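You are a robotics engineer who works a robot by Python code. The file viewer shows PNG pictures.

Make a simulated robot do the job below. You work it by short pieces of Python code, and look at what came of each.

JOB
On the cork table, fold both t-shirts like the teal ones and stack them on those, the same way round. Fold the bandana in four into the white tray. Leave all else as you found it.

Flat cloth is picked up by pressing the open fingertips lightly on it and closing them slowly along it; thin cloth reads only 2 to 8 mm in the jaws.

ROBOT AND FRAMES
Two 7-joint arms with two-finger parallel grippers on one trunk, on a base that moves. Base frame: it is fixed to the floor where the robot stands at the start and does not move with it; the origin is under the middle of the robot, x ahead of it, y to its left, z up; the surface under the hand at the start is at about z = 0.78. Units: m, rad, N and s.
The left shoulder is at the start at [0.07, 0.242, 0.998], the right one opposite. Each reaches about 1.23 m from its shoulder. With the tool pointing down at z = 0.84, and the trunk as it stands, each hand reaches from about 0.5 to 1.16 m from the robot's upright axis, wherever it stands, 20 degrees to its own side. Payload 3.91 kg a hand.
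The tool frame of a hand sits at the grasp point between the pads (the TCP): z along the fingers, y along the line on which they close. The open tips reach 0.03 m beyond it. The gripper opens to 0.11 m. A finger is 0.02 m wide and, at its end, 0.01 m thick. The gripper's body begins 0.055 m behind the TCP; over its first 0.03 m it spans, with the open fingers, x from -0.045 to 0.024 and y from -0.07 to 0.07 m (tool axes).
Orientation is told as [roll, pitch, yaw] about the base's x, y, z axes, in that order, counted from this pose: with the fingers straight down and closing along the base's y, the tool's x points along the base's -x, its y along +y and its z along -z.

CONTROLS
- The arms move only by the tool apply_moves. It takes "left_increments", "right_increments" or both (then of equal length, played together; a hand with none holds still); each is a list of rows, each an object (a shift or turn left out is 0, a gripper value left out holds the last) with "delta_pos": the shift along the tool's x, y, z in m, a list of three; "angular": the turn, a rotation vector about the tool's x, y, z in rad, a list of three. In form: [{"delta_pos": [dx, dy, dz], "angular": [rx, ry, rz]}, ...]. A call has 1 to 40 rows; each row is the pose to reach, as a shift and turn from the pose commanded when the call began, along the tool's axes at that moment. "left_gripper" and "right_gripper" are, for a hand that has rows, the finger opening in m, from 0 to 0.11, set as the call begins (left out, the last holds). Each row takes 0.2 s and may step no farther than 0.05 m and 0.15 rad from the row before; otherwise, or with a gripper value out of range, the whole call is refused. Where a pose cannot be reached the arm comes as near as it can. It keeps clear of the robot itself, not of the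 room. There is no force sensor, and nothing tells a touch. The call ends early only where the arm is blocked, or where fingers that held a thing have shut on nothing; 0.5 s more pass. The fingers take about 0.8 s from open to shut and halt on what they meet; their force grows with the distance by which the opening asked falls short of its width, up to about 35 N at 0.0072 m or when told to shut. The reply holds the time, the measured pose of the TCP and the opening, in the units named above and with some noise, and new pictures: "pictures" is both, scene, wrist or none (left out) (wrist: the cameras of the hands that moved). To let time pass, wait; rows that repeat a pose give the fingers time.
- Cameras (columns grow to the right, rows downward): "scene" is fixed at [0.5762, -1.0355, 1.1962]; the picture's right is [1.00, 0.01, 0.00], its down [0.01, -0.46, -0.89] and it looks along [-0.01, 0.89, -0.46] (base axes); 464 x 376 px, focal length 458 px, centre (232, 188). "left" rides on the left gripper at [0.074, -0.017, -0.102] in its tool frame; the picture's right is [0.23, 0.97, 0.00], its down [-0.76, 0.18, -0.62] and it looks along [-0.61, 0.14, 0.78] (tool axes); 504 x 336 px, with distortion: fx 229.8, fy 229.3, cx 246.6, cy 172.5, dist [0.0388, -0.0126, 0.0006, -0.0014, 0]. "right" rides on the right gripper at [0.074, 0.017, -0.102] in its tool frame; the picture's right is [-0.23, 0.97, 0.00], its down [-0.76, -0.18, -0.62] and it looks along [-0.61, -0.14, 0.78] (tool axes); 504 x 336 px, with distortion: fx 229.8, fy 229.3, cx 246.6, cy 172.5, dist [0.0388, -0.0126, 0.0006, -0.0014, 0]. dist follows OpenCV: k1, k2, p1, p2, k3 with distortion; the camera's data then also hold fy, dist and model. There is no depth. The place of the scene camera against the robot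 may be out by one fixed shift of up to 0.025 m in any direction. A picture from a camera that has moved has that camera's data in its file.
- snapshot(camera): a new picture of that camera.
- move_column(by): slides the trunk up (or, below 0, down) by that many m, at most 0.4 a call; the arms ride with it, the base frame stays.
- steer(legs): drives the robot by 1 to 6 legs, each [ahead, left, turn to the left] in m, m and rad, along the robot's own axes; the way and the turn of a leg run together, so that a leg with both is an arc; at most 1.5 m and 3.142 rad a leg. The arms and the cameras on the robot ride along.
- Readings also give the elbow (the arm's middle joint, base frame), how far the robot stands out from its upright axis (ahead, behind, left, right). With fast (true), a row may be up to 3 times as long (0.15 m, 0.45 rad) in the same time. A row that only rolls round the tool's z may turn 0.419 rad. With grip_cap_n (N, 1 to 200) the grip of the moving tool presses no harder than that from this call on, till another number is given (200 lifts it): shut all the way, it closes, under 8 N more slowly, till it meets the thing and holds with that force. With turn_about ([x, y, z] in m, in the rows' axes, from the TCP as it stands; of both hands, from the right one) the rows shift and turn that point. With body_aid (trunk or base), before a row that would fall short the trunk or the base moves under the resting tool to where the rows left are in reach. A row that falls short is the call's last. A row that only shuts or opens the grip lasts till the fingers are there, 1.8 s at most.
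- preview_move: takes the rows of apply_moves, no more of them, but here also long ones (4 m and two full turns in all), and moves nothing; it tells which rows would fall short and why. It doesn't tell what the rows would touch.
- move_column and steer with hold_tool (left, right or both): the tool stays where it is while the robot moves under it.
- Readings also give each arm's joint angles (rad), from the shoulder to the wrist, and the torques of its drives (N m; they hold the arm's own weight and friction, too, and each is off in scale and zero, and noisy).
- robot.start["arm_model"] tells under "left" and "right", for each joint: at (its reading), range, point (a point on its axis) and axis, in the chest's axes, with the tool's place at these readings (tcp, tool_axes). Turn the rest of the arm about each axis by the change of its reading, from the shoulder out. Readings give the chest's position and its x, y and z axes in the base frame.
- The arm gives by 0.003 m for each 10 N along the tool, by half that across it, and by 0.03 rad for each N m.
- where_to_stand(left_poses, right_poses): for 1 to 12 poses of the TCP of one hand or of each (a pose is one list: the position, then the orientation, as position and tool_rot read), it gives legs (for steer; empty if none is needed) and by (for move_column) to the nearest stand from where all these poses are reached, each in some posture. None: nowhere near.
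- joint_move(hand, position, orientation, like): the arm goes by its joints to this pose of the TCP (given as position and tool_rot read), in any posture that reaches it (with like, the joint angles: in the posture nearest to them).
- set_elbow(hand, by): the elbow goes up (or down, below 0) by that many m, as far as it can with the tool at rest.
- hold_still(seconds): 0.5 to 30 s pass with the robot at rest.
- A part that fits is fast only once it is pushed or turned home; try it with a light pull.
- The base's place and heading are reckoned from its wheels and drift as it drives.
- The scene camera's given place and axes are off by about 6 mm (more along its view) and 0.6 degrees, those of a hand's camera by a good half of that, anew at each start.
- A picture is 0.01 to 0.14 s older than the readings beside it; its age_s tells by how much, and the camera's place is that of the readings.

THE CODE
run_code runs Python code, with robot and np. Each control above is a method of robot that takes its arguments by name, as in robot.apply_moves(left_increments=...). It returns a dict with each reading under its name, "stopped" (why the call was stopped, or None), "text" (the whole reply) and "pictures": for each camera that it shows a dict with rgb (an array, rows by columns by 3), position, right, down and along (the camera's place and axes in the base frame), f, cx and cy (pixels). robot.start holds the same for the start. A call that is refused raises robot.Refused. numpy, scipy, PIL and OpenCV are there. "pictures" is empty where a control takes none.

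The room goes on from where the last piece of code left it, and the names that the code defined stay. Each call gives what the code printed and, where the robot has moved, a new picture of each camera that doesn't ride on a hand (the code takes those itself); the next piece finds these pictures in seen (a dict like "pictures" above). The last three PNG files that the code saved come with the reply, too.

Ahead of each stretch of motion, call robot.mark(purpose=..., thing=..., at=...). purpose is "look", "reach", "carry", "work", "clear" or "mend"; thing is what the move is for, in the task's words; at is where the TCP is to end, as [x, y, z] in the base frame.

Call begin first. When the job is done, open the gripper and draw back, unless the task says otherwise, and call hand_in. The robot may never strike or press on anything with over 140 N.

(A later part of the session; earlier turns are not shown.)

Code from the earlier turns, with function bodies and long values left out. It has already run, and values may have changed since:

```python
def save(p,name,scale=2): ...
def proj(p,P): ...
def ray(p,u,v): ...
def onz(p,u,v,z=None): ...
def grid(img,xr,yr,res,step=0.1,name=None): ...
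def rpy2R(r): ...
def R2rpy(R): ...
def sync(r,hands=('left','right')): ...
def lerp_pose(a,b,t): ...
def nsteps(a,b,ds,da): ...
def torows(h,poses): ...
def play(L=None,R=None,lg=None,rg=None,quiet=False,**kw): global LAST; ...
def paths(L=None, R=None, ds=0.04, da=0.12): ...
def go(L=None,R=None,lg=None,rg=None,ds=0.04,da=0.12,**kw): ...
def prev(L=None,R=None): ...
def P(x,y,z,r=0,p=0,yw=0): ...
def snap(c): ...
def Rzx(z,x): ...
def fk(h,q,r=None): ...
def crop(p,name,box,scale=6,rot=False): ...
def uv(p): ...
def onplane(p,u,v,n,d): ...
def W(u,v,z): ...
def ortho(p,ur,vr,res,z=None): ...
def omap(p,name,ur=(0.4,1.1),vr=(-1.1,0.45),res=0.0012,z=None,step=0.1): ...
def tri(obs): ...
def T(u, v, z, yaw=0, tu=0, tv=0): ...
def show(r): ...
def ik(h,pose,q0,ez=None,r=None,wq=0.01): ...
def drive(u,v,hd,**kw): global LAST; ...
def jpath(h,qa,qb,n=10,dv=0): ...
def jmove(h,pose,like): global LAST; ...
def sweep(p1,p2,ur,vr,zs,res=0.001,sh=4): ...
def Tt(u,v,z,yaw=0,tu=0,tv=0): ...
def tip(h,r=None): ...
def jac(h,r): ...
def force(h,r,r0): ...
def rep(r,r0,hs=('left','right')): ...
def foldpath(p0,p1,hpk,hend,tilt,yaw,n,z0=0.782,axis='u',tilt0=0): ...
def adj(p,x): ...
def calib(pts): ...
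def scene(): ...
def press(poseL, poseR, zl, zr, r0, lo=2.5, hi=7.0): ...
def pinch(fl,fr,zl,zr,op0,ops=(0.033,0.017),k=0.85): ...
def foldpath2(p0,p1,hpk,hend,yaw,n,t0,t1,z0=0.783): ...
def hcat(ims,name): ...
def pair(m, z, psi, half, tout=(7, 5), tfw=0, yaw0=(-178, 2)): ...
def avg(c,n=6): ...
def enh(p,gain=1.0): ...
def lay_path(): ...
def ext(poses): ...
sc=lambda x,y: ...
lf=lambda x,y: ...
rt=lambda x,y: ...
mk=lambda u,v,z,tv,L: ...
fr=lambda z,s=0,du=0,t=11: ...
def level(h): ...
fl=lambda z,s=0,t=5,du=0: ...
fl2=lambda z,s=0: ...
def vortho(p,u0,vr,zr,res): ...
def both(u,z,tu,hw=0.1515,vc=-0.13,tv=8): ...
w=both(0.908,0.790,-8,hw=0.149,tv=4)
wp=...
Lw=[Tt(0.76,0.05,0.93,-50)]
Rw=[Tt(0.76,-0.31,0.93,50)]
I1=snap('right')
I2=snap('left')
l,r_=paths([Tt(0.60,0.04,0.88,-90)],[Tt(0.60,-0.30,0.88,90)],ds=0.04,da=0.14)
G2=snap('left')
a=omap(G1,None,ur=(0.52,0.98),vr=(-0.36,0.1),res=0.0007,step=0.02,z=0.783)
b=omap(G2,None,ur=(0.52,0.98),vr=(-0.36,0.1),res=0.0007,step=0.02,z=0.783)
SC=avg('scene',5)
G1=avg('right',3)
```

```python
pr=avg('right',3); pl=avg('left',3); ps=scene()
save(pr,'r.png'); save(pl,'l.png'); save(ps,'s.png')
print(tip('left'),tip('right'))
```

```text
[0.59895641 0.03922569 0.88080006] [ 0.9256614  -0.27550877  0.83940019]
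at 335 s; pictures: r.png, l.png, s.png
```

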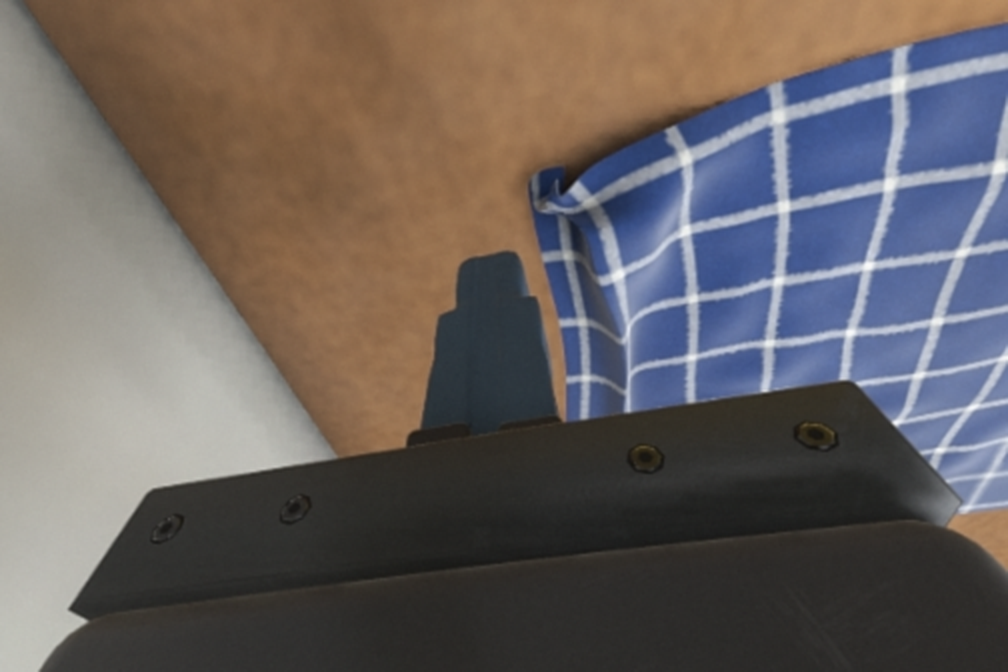

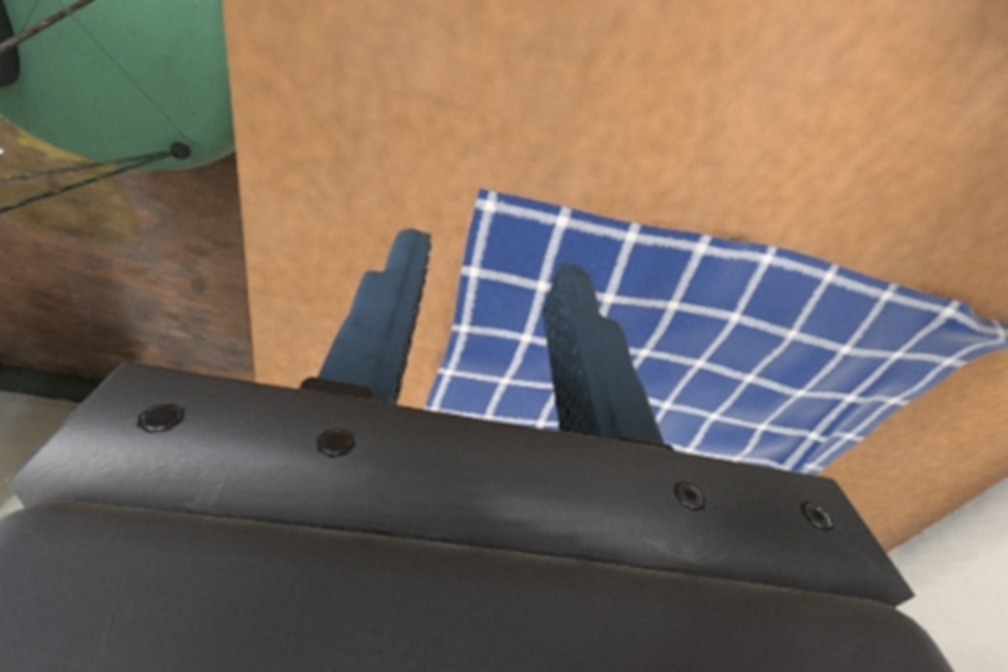

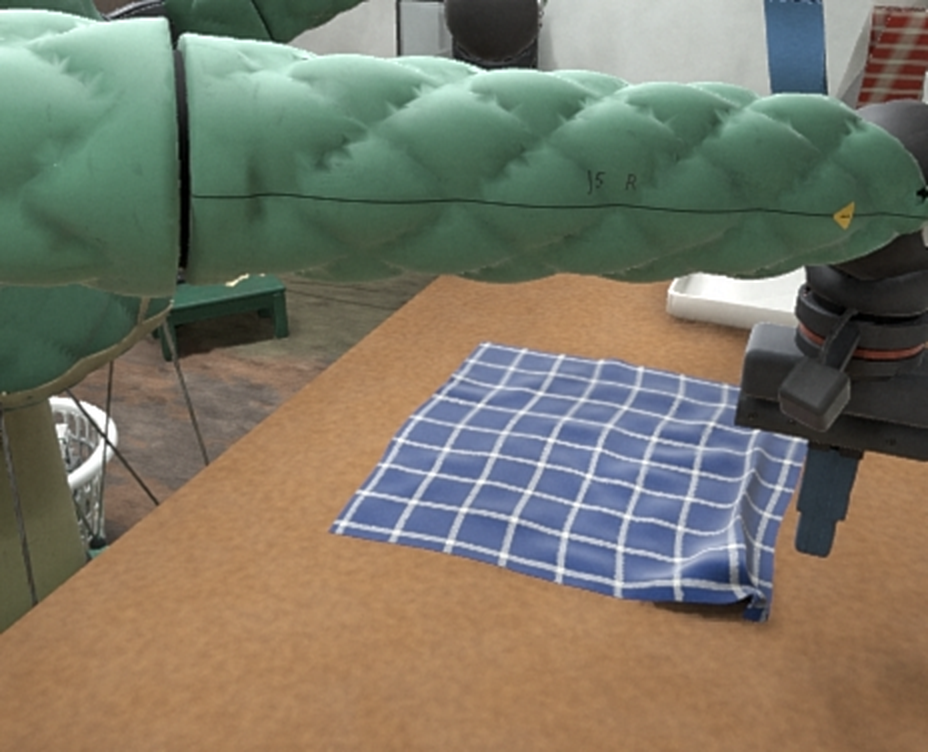

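```python
a=omap(pr,None,(0.8,0.98),(-0.34,-0.16),0.0003,0.782,0.02)
b=omap(ps,None,(0.8,0.98),(-0.34,-0.16),0.0003,0.782,0.02)
hcat([a,b],'m.png')
```

```text
at 335 s; pictures: m.png
```

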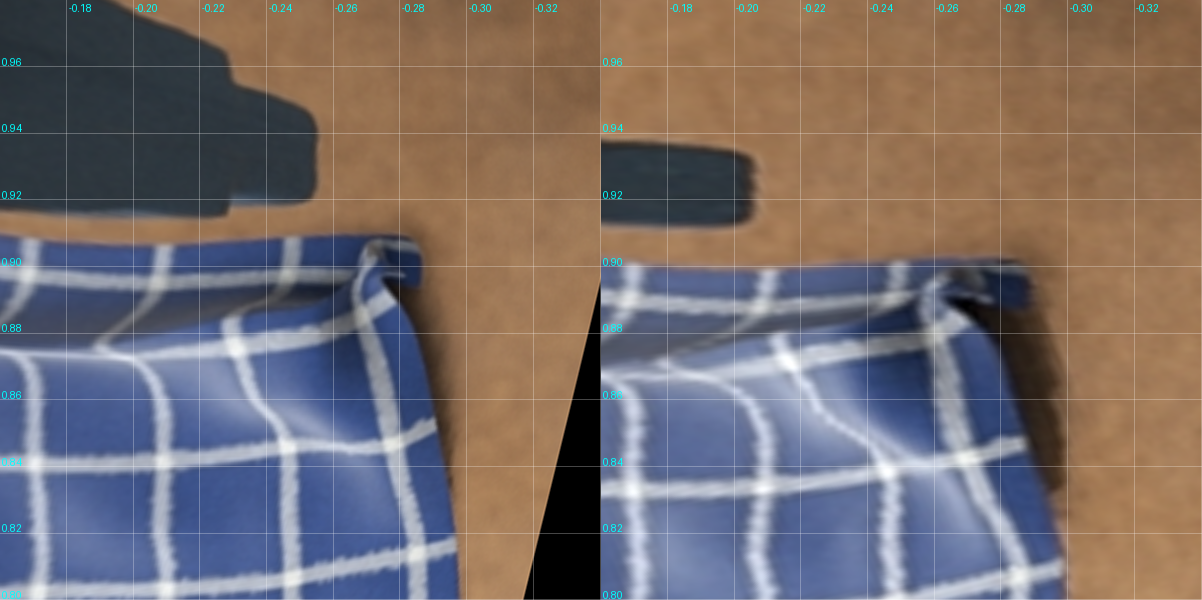

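```python
robot.mark(purpose='work',thing='bandana: smooth far-right corner',at=list(T(0.93,-0.262,0.812,90)[0]))
fr=lambda z,s=0: Tt(0.904,-0.252,z,90)
r0=go(None,[Tt(0.906,-0.254,0.81,90),fr(0.791)],ds=[0.03,0.012],quiet=True)
print(r0['stopped'],tip('right'))
_,zr=press(None,fr,0,0.7815,r0,lo=2.5,hi=6)
print(zr)
save(snap('right'),'r.png')
```

```text
None [ 0.9048611  -0.25201976  0.79020013]
right tip [ 0.9049 -0.2516  0.7818] lag [0.9 0.4 0.3] F [-2.8 -1.5  5.1] open 0.0 [48.7 -4.5 16.3 -4.4]
0.7815
at 337 s; pictures: scene, r.png
```

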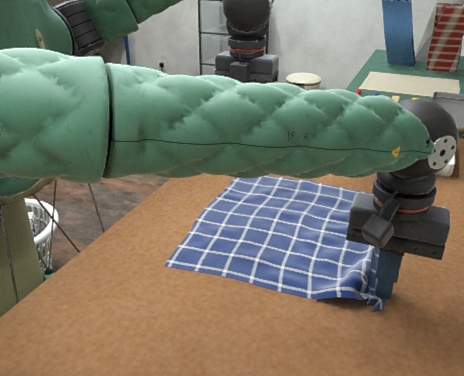

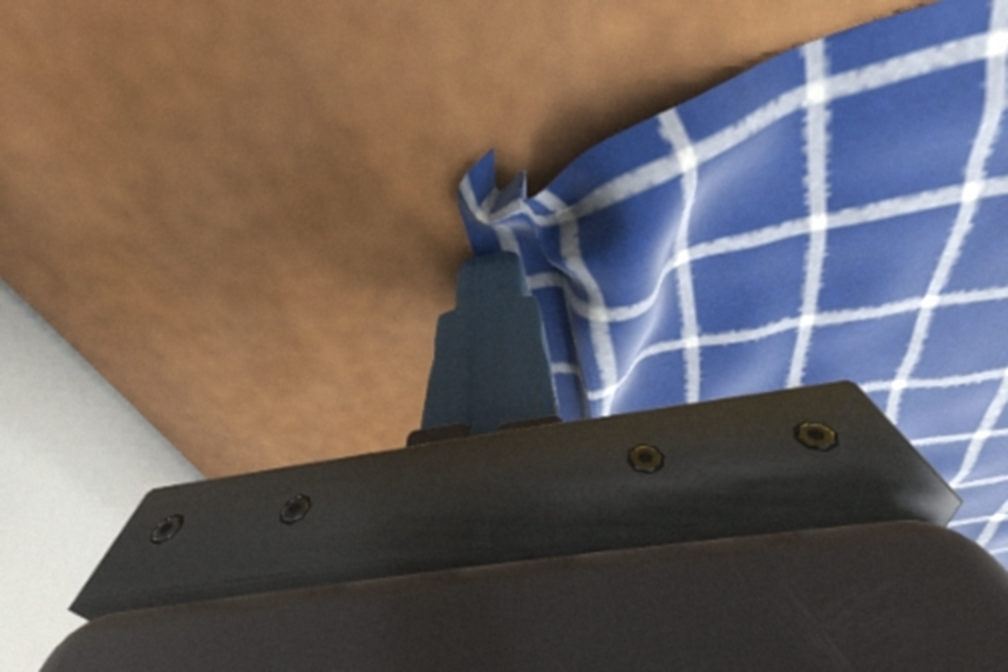

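```python
r=go(None,[Tt(0.935,-0.263,0.7815,90)],ds=0.008,quiet=True)
rep(r,r0,['right'])
save(snap('right'),'r.png')
```

```text
right tip [ 0.9355 -0.2625  0.7818] lag [0.5 0.5 0.3] F [-0.3  0.9  1.6] open 0.0 [51.8 -3.2 15.7 -4.7]
at 338 s; pictures: scene, r.png
```

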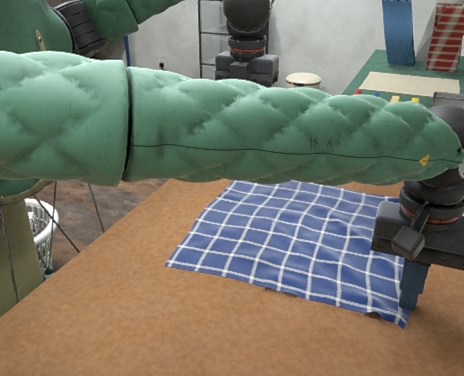

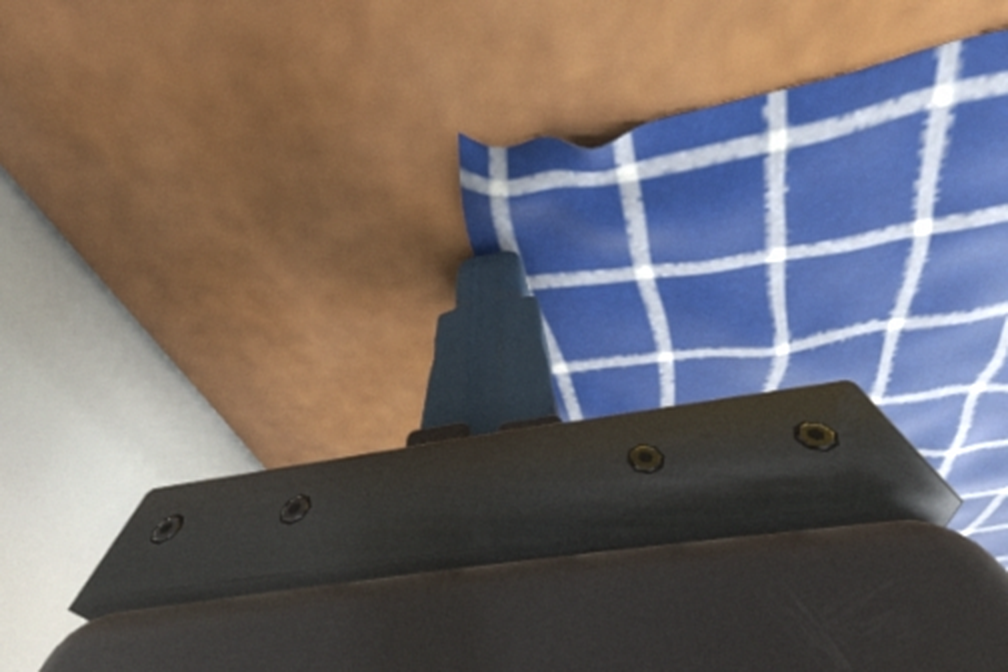

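```python
robot.mark(purpose='reach',thing='bandana: far corners',at=list(T(0.92,-0.29,0.87,90)[0]))
print(ext([Tt(0.915,0.015,0.85,-90),Tt(0.925,-0.29,0.84,90)]))
r=go([Tt(0.68,0.035,0.875,-90)],[Tt(0.935,-0.266,0.81,90)],ds=0.04,quiet=True)
r=go([Tt(0.905,0.015,0.85,-90)],[Tt(0.922,-0.288,0.845,90)],lg=0.04,rg=0.04,ds=0.04)
pr=avg('right',3); pl=avg('left',3); ps=scene()
a=omap(pl,None,(0.78,0.98),(-0.12,0.08),0.0004,0.782,0.02)
b=omap(pr,None,(0.78,0.98),(-0.36,-0.16),0.0004,0.782,0.02)
hcat([a,b],'m.png')
omap(ps,'so.png',(0.55,1.0),(-0.36,0.1),0.0006,0.782,0.05)
save(pl,'l.png')
```

```text
umax 1.003 vmin -0.415 zmin 0.925 ztop(shelf) 1.132
t 340.7 stopped None
  left uvz [0.9054 0.0145 0.8798] cmd [0.905 0.015 0.88 ] open 0.0403 elbow [0.55 0.37 1.15] q [ 1.9   0.34 -1.94  1.35  1.93 -1.4  -0.7 ]
  right uvz [ 0.9233 -0.2882  0.874 ] cmd [ 0.922 -0.288  0.875] open 0.0399 elbow [ 0.51 -0.59  1.12] q [ 1.9   0.71 -1.94  1.44  1.83 -1.45 -0.86]
at 341 s; pictures: scene, m.png, so.png, l.png
```

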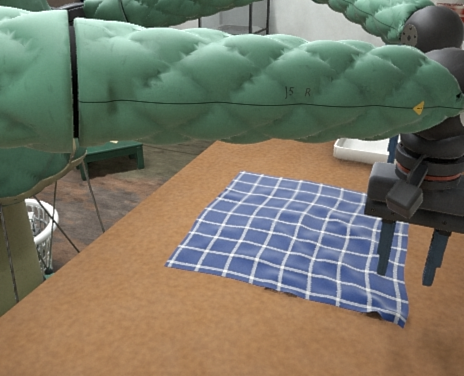

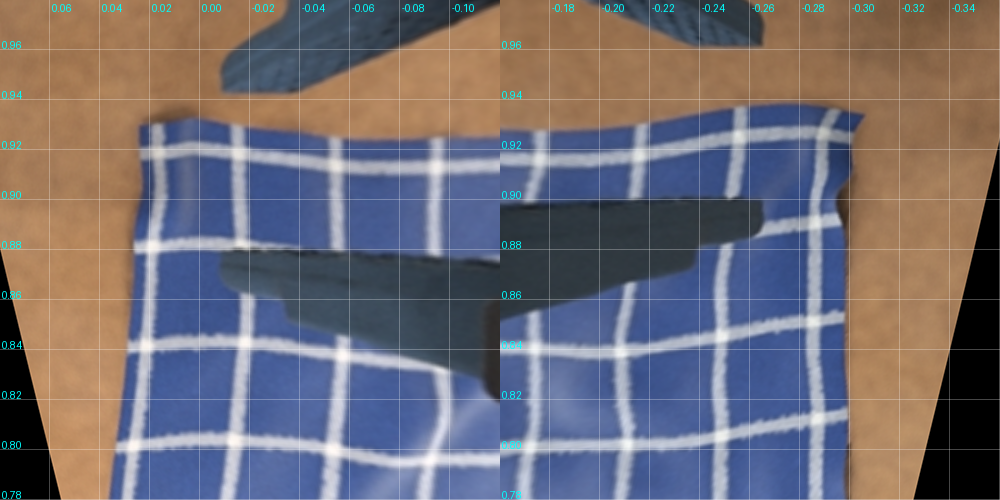

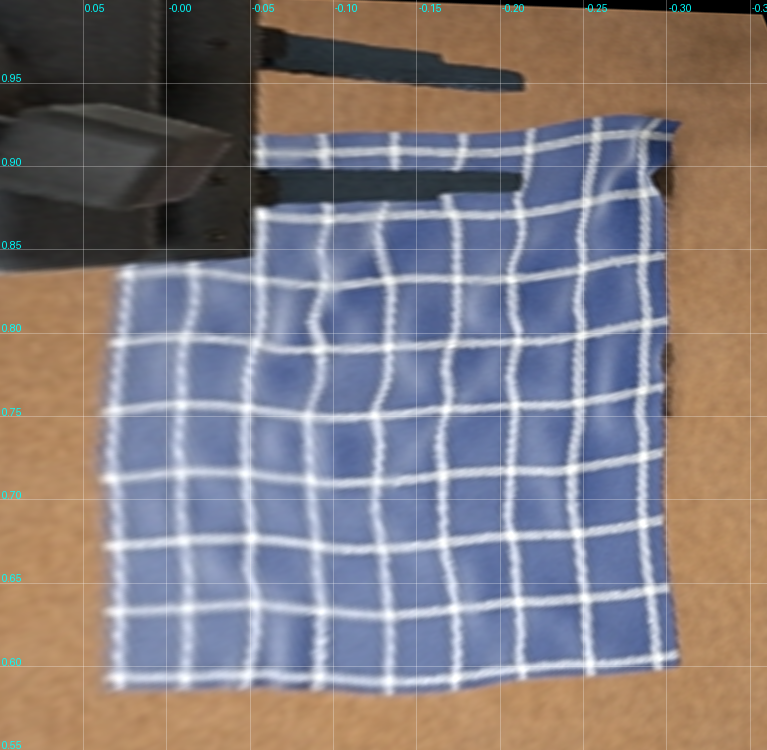

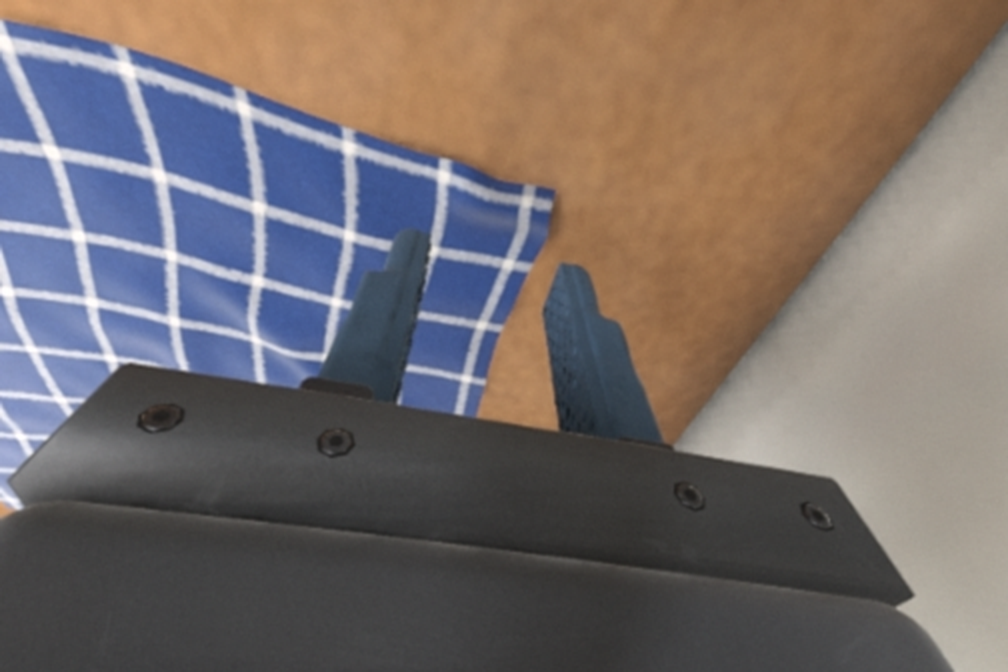

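```python
robot.mark(purpose='reach',thing='bandana: far corners',at=list(T(0.915,0.007,0.81,-90)[0]))
fl=lambda z,s=0: Tt(0.915-s,0.007,z,-90,-0.6,0)
fr=lambda z,s=0: Tt(0.921-s,-0.285,z,90,-0.6,0)
r0=go([fl(0.81),fl(0.791)],[fr(0.81),fr(0.791)],ds=[0.03,0.012],quiet=True)
print(level('left'),level('right'))
zl,zr=press(fl,fr,0.7795,0.7805,r0,lo=4.5,hi=7)
print(zl,zr,level('left'),level('right'))
pr=avg('right',2); pl=avg('left',2)
crop(pl,'l.png',(170,50,350,190),5); crop(pr,'r.png',(160,50,340,190),5)
```

```text
(np.float64(-0.5156540228989591), np.float64(-0.5999890338330165)) (np.float64(0.5729470999858742), np.float64(0.5999890338330165))
left tip [0.9145 0.0065 0.7809] lag [-0.5 -0.5  1.4] F [-2.6  1.9  4.1] open 0.0403 [48.8  0.  11.3 -5.4]
right tip [ 0.9219 -0.2852  0.7815] lag [ 0.9 -0.2  1. ] F [-1.2 -0.3  5.5] open 0.0399 [48.  -4.4 15.3 -4.2]
left tip [0.9147 0.0064 0.7808] lag [-0.3 -0.6  2.3] F [-3.   1.9  4.9] open 0.0403 [48.1  0.2 11.1 -5.5]
right tip [ 0.9218 -0.2852  0.7815] lag [ 0.8 -0.2  1. ] F [-1.1 -0.2  5.2] open 0.0399 [48.3 -4.4 15.3 -4.2]
0.7785 0.7805 (np.float64(-0.5156540228989591), np.float64(-0.5999890338330165)) (np.float64(0.5729482458819841), np.float64(0.5999890338330165))
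at 343 s; pictures: scene, l.png, r.png
```

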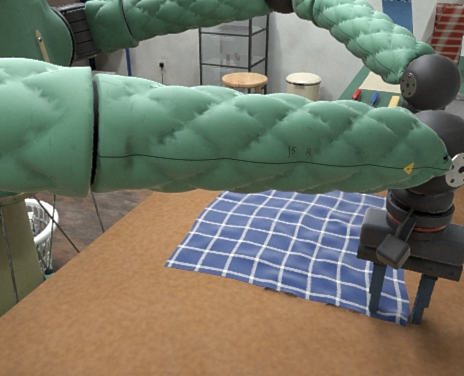

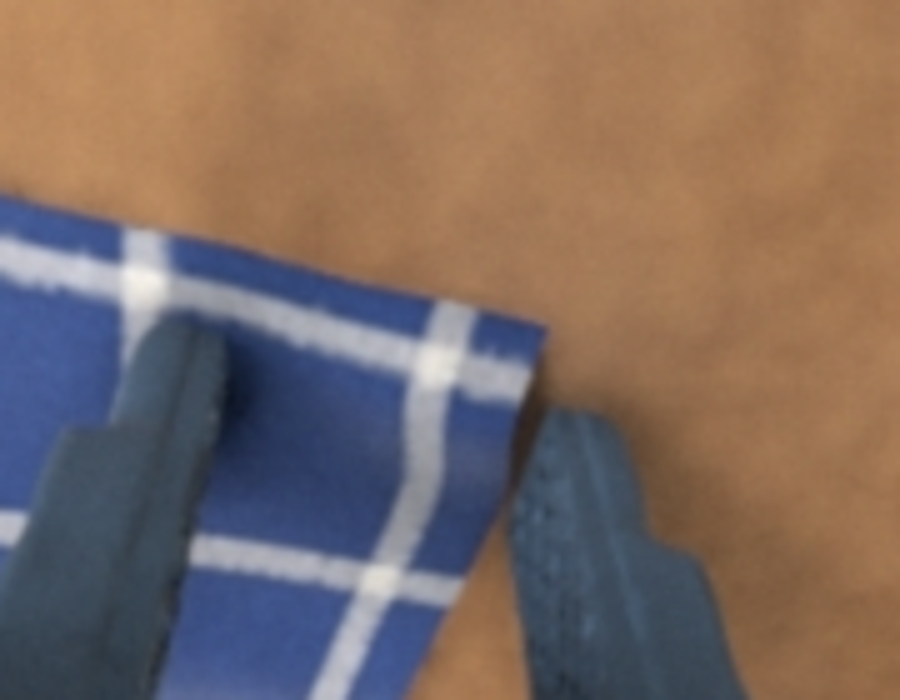

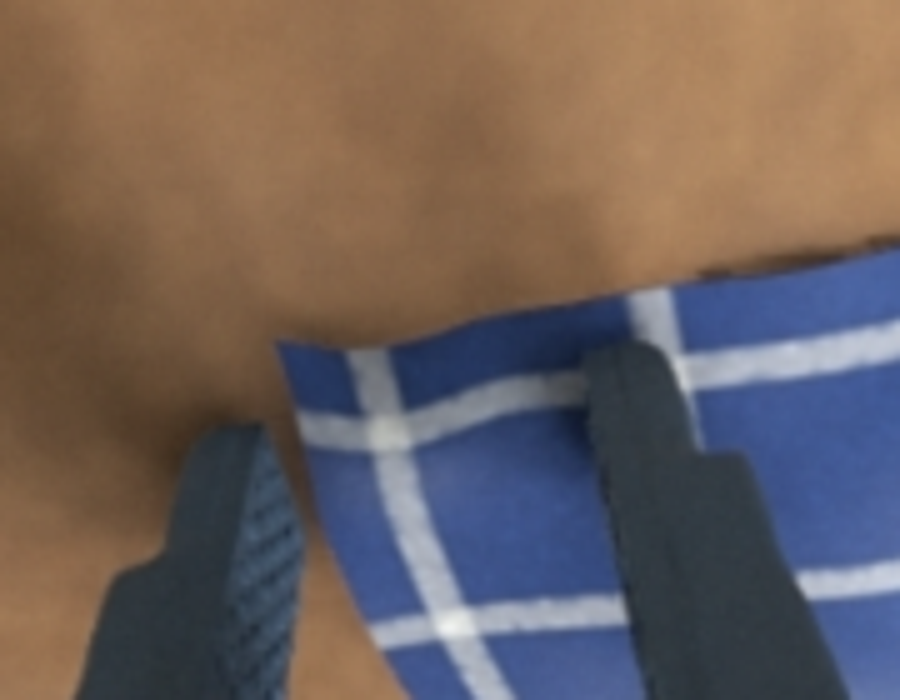

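```python
s=pinch(fl,fr,zl-0.0005,zr-0.0003,0.04,ops=(0.028,0.015))
print(s,tip('left'),tip('right'))
pr=avg('right',2); pl=avg('left',2)
crop(pl,'l.png',(170,50,350,190),5); crop(pr,'r.png',(160,50,340,190),5)
```

```text
open 0.0088 0.0038 None
0.015300000000000001 [0.90039542 0.00674036 0.78090187] [ 0.90752325 -0.2854914   0.78160156]
at 346 s; pictures: scene, l.png, r.png
```

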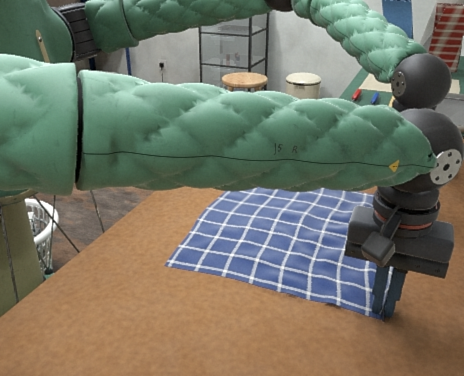

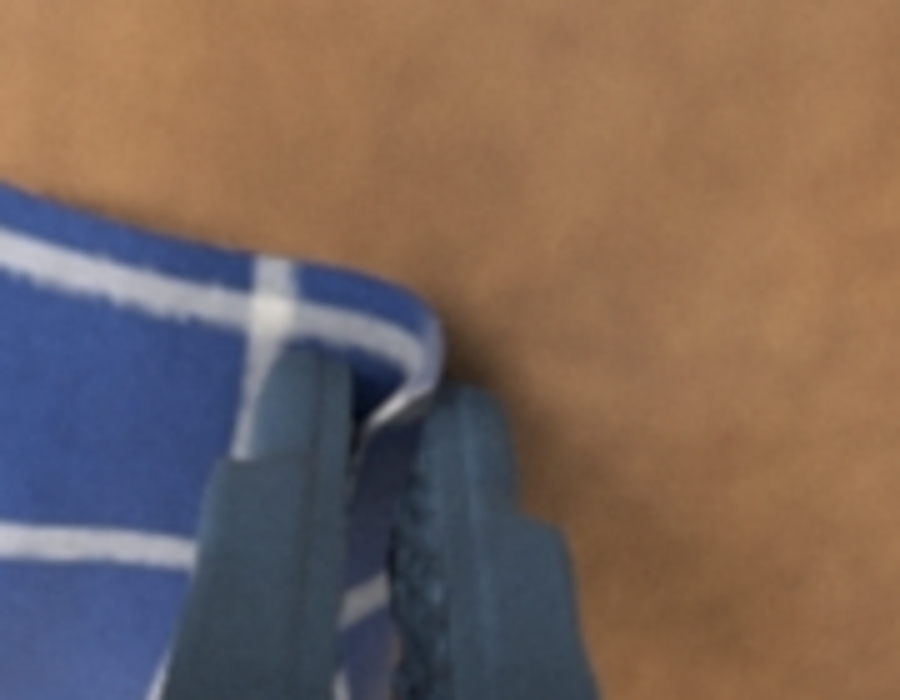

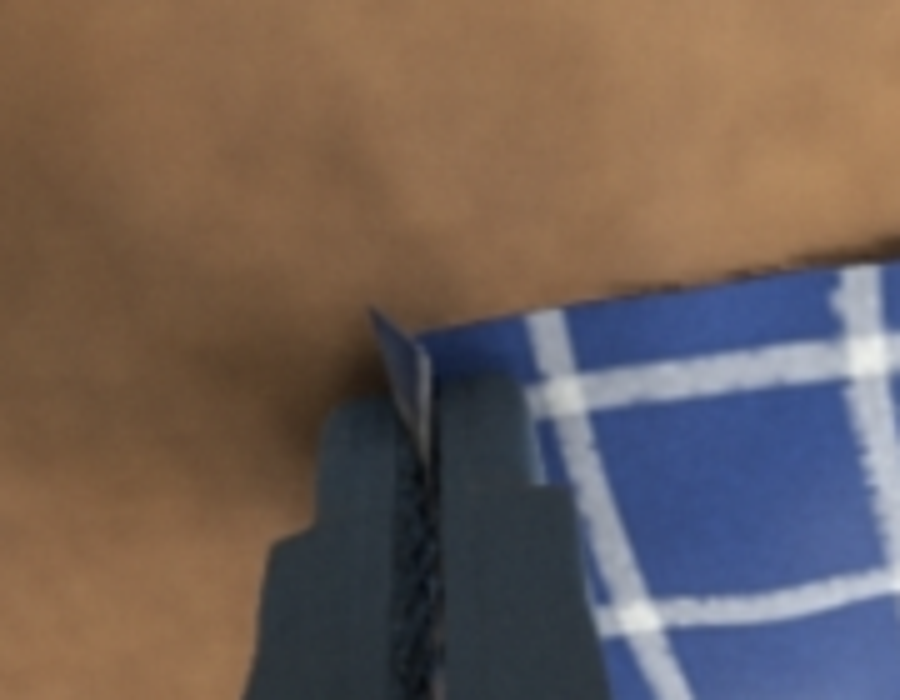

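```python
r=robot.snapshot(camera='left'); print(r['left_opening'],r['right_opening'])
pr=avg('right',2); pl=avg('left',2)
crop(pl,'l.png',(170,50,350,190),5); crop(pr,'r.png',(160,50,340,190),5)
```

```text
Traceback (most recent call last):
  File "code97", line 1, in <module>
    r=robot.snapshot(camera='left'); print(r['left_opening'],r['right_opening'])
                                           ~^^^^^^^^^^^^^^^^
KeyError: 'left_opening'
at 346 s; pictures: none, as the robot has not moved
```

```python
print(r.keys()); print(r.get('text'))
pr=avg('right',2); pl=avg('left',2)
crop(pl,'l.png',(170,50,350,190),5); crop(pr,'r.png',(160,50,340,190),5)
```

```text
dict_keys(['stopped', 'text', 'taken', 'pictures'])
taken
at 346 s; pictures: l.png, r.png
```

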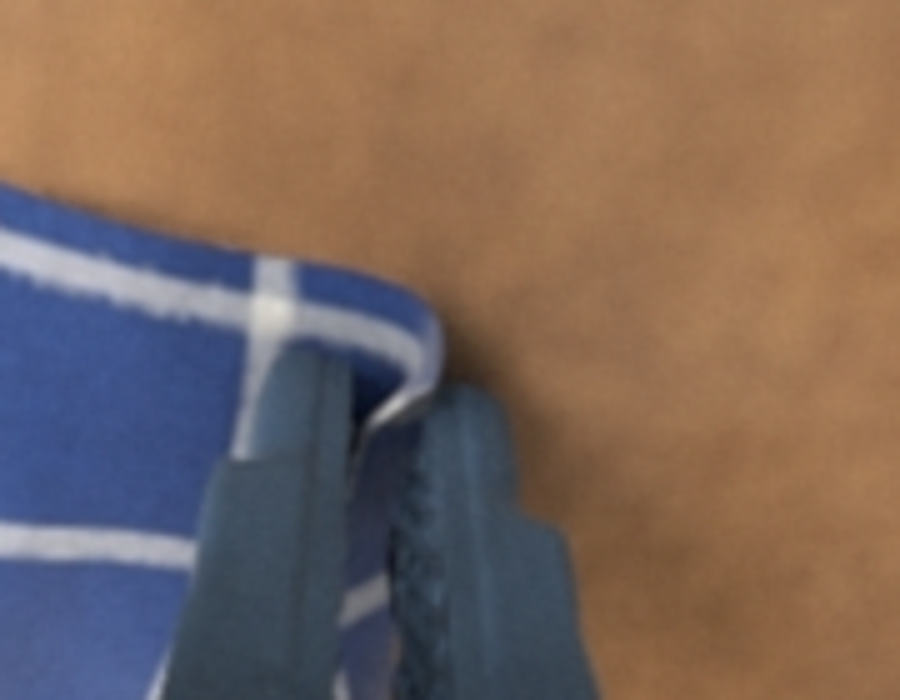

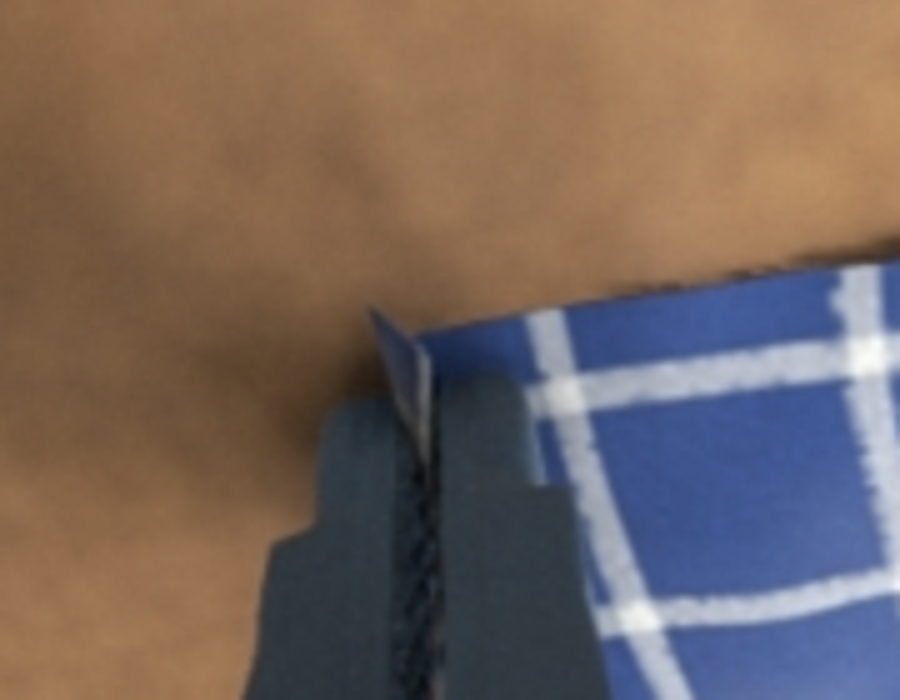

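```python
robot.mark(purpose='work',thing='bandana: first fold, far edge to near edge',at=list(T(0.61,0.013,0.82,-90)[0]))
Lp=[Tt(0.8997,0.007,z,-90,-0.6,0) for z in (0.781,0.783,0.785,0.79)]+[Tt(0.897,0.007,0.80,-90,0,0),Tt(0.893,0.007,0.815,-90,1,0)]
Rp=[Tt(0.9057,-0.285,z,90,-0.6,0) for z in (0.782,0.784,0.786,0.791)]+[Tt(0.903,-0.285,0.80,90,0,0),Tt(0.899,-0.285,0.815,90,1,0)]
r=play(Lp,Rp)
pr=avg('right',2); pl=avg('left',2)
save(pl,'l.png'); save(pr,'r.png')
```

```text
t 348.0 stopped None
  left uvz [0.8925 0.0066 0.8451] cmd [0.8925 0.007  0.845 ] open 0.0084 elbow [0.55 0.38 1.14] q [ 1.87  0.34 -1.94  1.4   1.88 -1.35 -0.64]
  right uvz [ 0.8988 -0.2853  0.8449] cmd [ 0.8985 -0.285   0.845 ] open 0.0021 elbow [ 0.5  -0.6   1.11] q [ 1.88  0.74 -1.95  1.52  1.79 -1.4  -0.8 ]
at 348 s; pictures: scene, l.png, r.png
```

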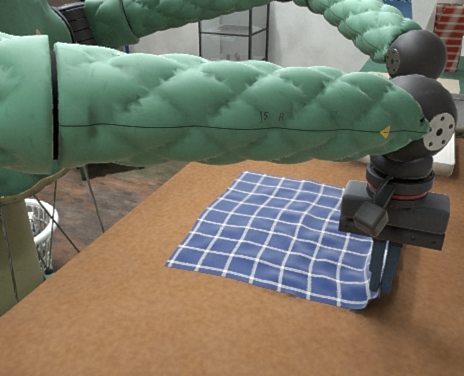

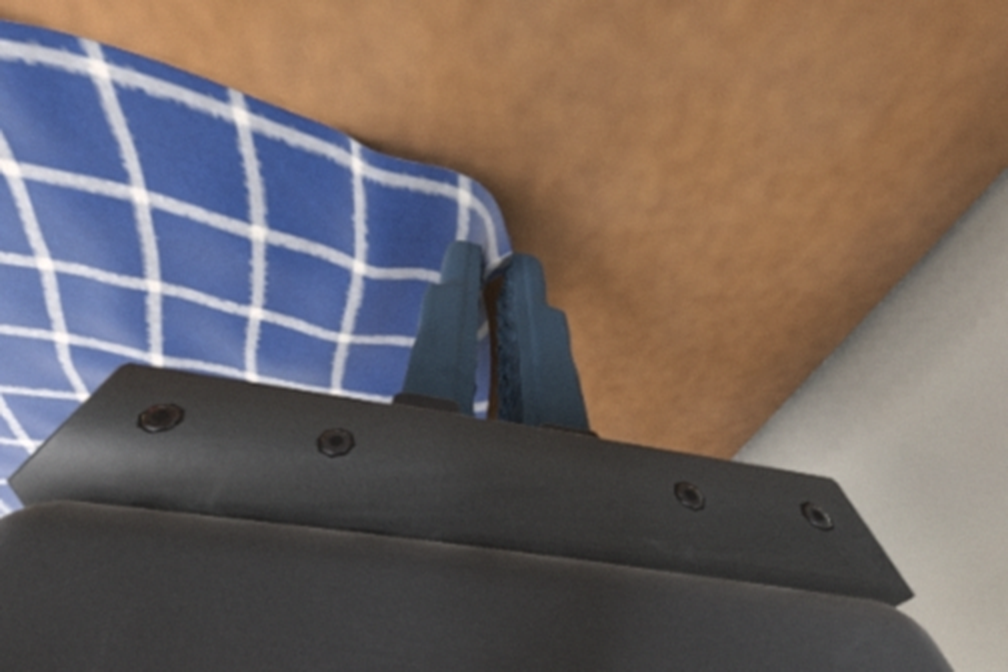

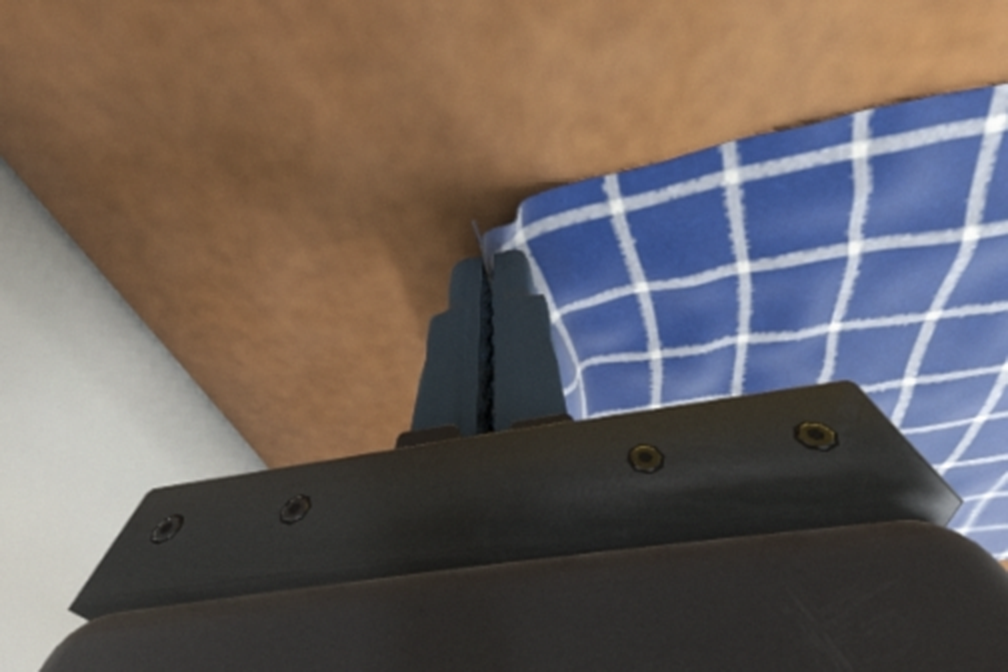

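```python
Lp=foldpath((0.90,0.007),(0.628,0.010),0.10,0.018,32,-90,18)[2:]
Rp=foldpath((0.906,-0.285),(0.640,-0.288),0.10,0.018,32,90,18)[2:]
print(uv(Lp[0][0]+0.03*Lp[0][1][:,2]),ext(Lp+Rp))
prev(Lp,Rp)
r=play(Lp,Rp)
pr=avg('right',2); pl=avg('left',2); ps=scene()
save(pl,'l.png'); save(pr,'r.png'); save(ps,'s.png')
```

```text
[0.87228998 0.00730563 0.83383375] umax 0.954 vmin -0.414 zmin 0.831 ztop(shelf) 1.164
every row is in reach
t 352.4 stopped None
  left uvz [0.6118 0.0097 0.826 ] cmd [0.6121 0.0102 0.8254] open 0.0088 elbow [0.48 0.46 1.21] q [ 2.07  0.51 -2.09  2.32  1.12 -1.19  0.3 ]
  right uvz [ 0.6249 -0.2884  0.8237] cmd [ 0.6241 -0.2882  0.8254] open 0.0021 elbow [ 0.34 -0.75  1.08] q [ 1.99  1.15 -2.05  2.43  1.04 -1.25 -0.14]
at 352 s; pictures: scene, l.png, r.png, s.png
```

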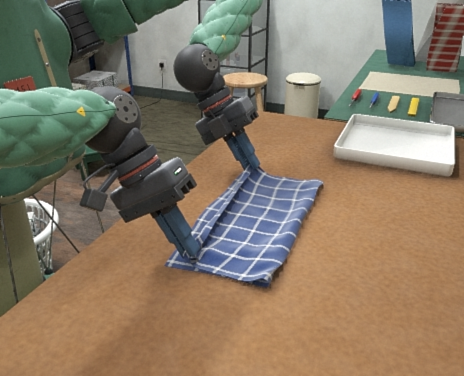

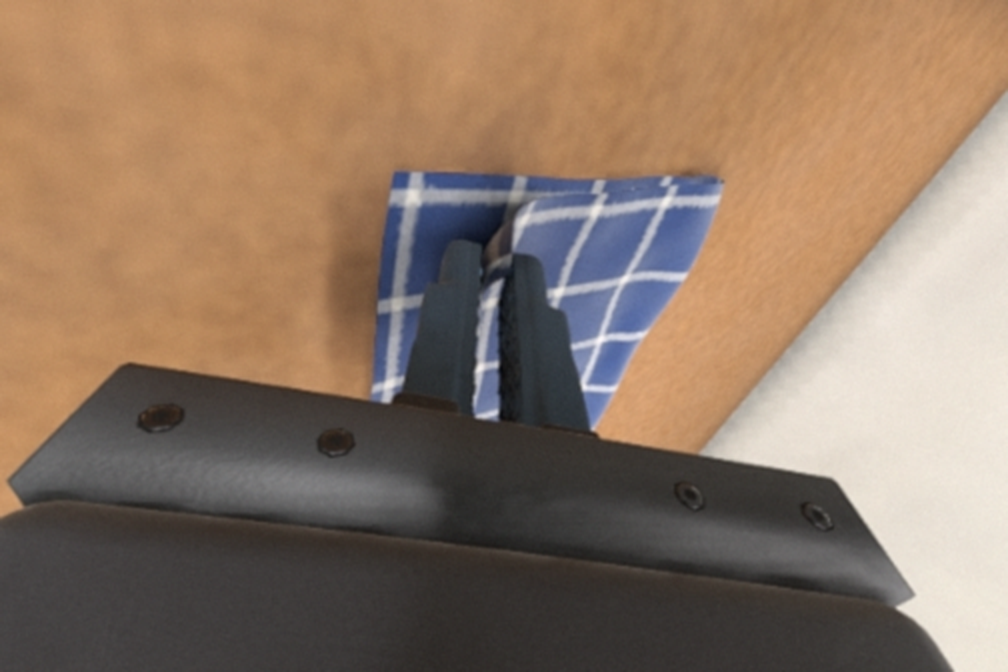

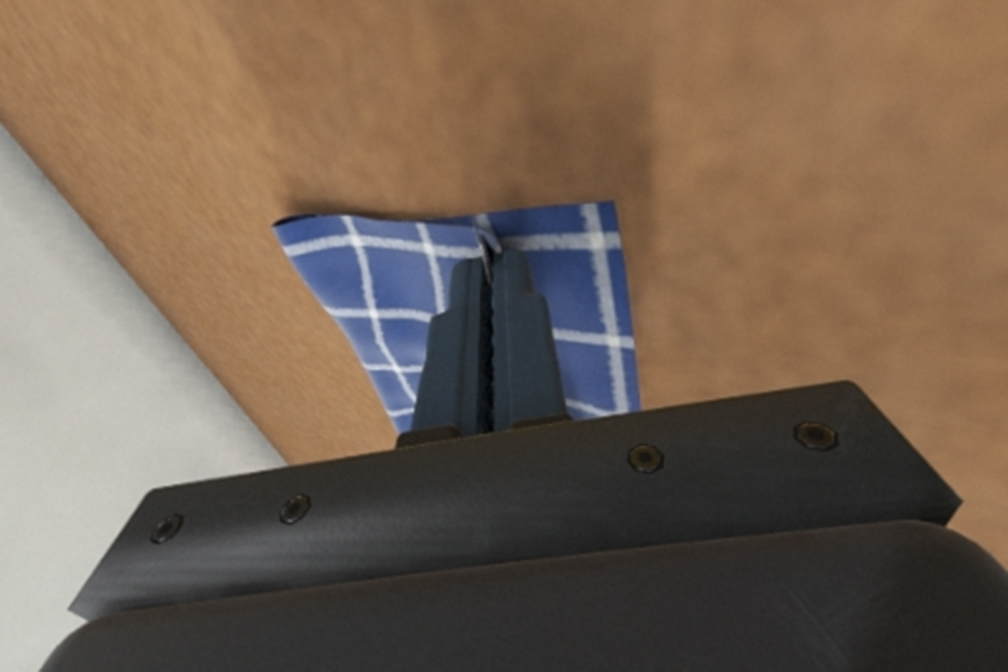

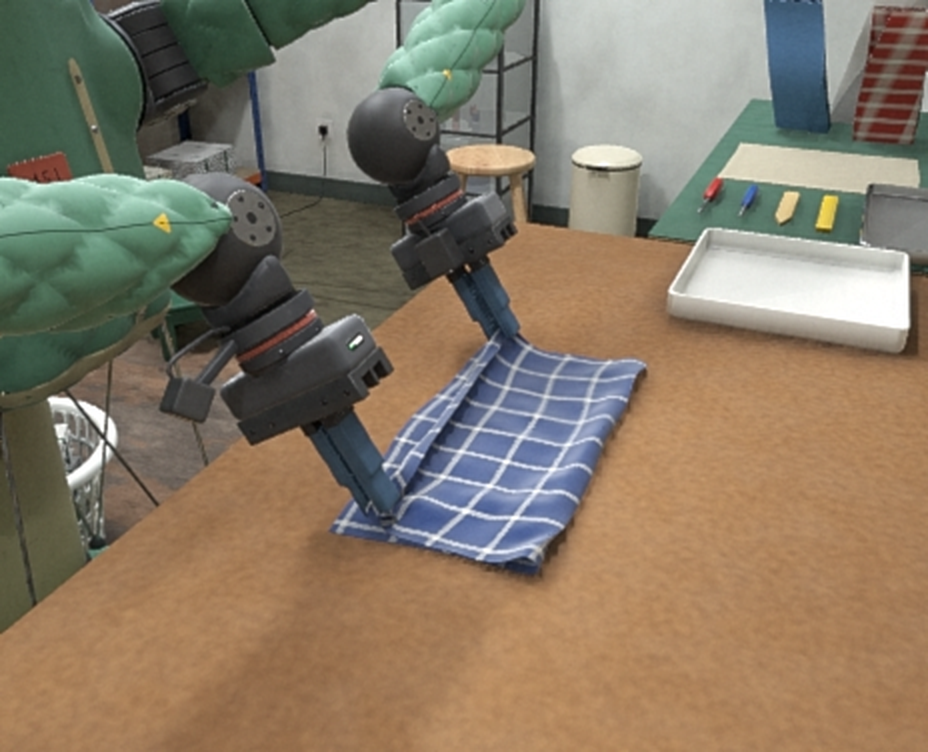

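```python
a=omap(pl,None,(0.57,0.79),(-0.10,0.07),0.0003,0.783,0.02)
b=omap(pr,None,(0.57,0.79),(-0.35,-0.18),0.0003,0.783,0.02)
hcat([a,b],'m.png')
omap(ps,'so.png',(0.55,0.82),(-0.36,0.1),0.0005,0.783,0.05)
crop(ps,'s.png',(150,150,340,300),6)
```

```text
at 352 s; pictures: m.png, so.png, s.png
```

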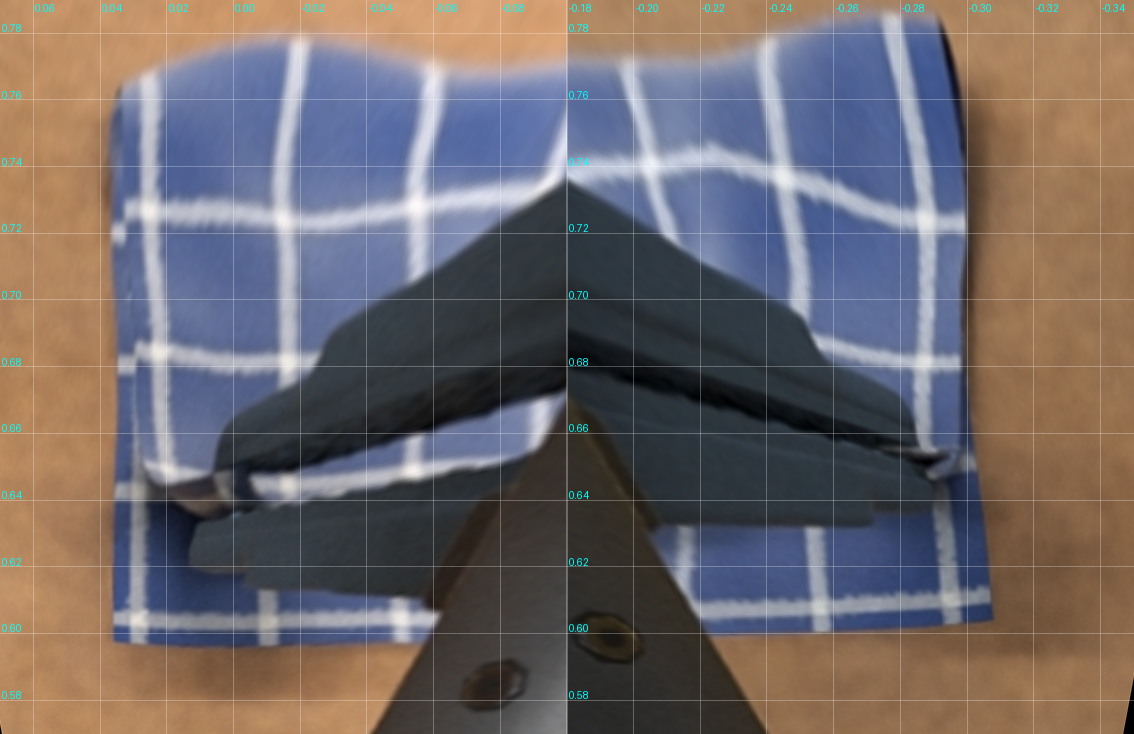

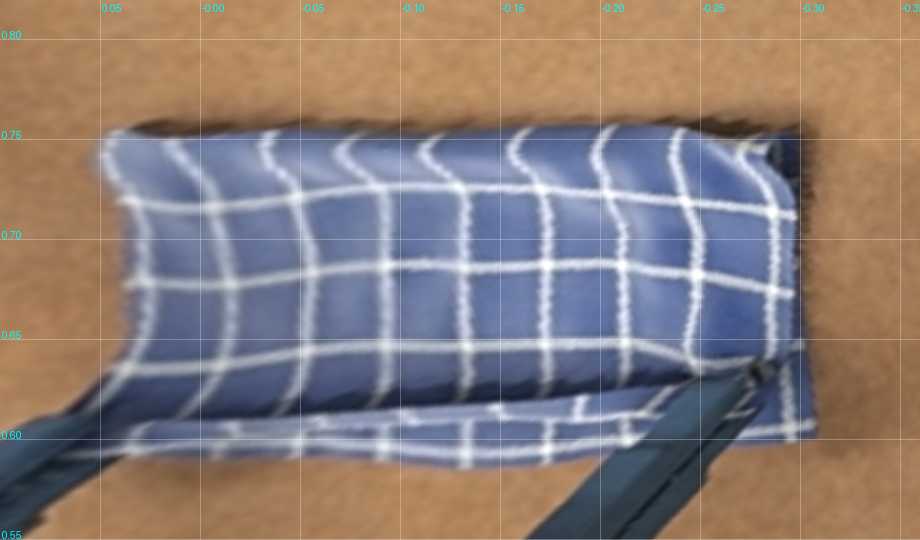

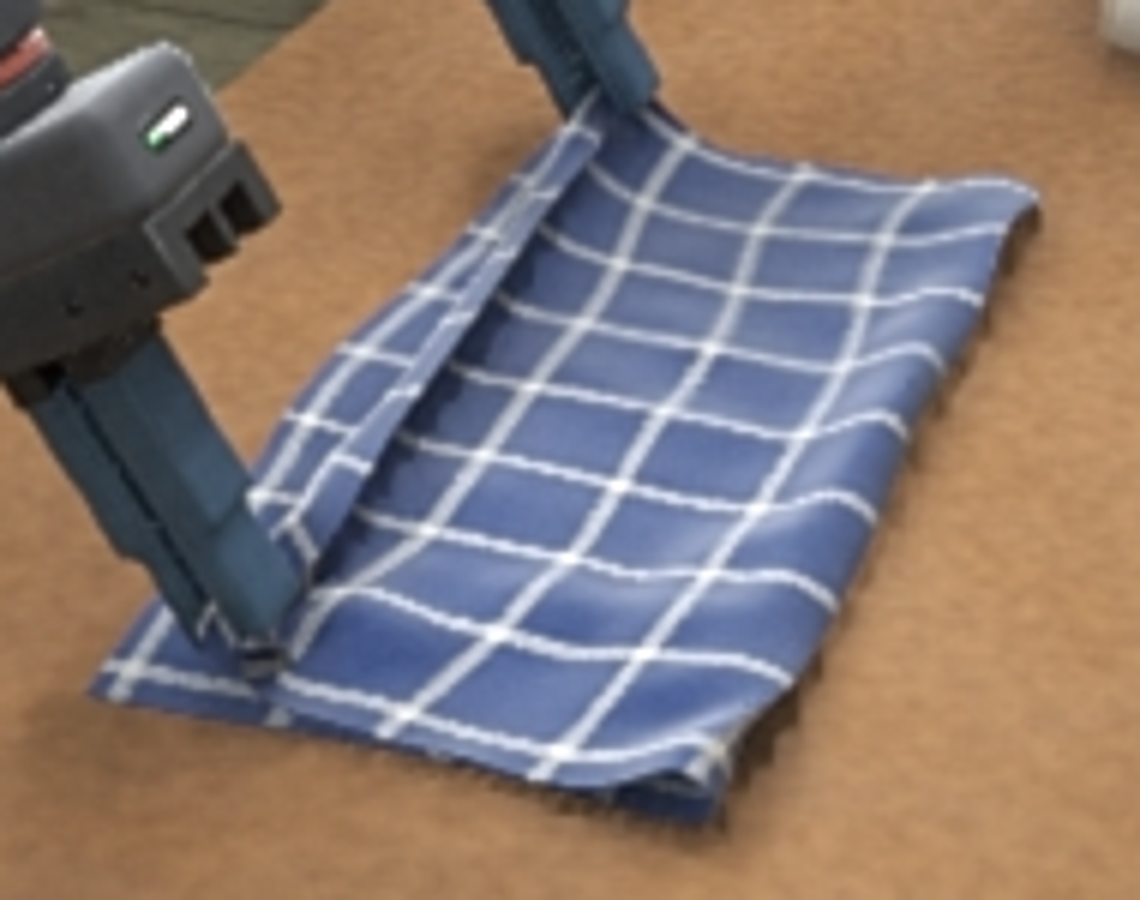

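```python
Lw=[Tt(0.622,0.008,0.803,-90,45,0)]; Rw=[Tt(0.640,-0.287,0.803,90,45,0)]
l,r_=paths(Lw,Rw,0.02,0.06); prev(l,r_); print(ext(l+r_))
r=play(l,r_)
ps=scene(); crop(ps,'s.png',(130,150,340,300),5)
```

```text
every row is in reach
umax 0.655 vmin -0.413 zmin 0.808 ztop(shelf) 0.918
t 354.2 stopped None
  left uvz [0.6007 0.0076 0.824 ] cmd [0.6008 0.008  0.8242] open 0.0088 elbow [0.5  0.44 1.21] q [ 2.05  0.48 -2.12  2.4   0.84 -1.32  0.49]
  right uvz [ 0.6196 -0.2872  0.8226] cmd [ 0.6188 -0.287   0.8242] open 0.0021 elbow [ 0.34 -0.75  1.07] q [ 1.94  1.17 -2.07  2.51  0.71 -1.27 -0.  ]
at 354 s; pictures: scene, s.png
```

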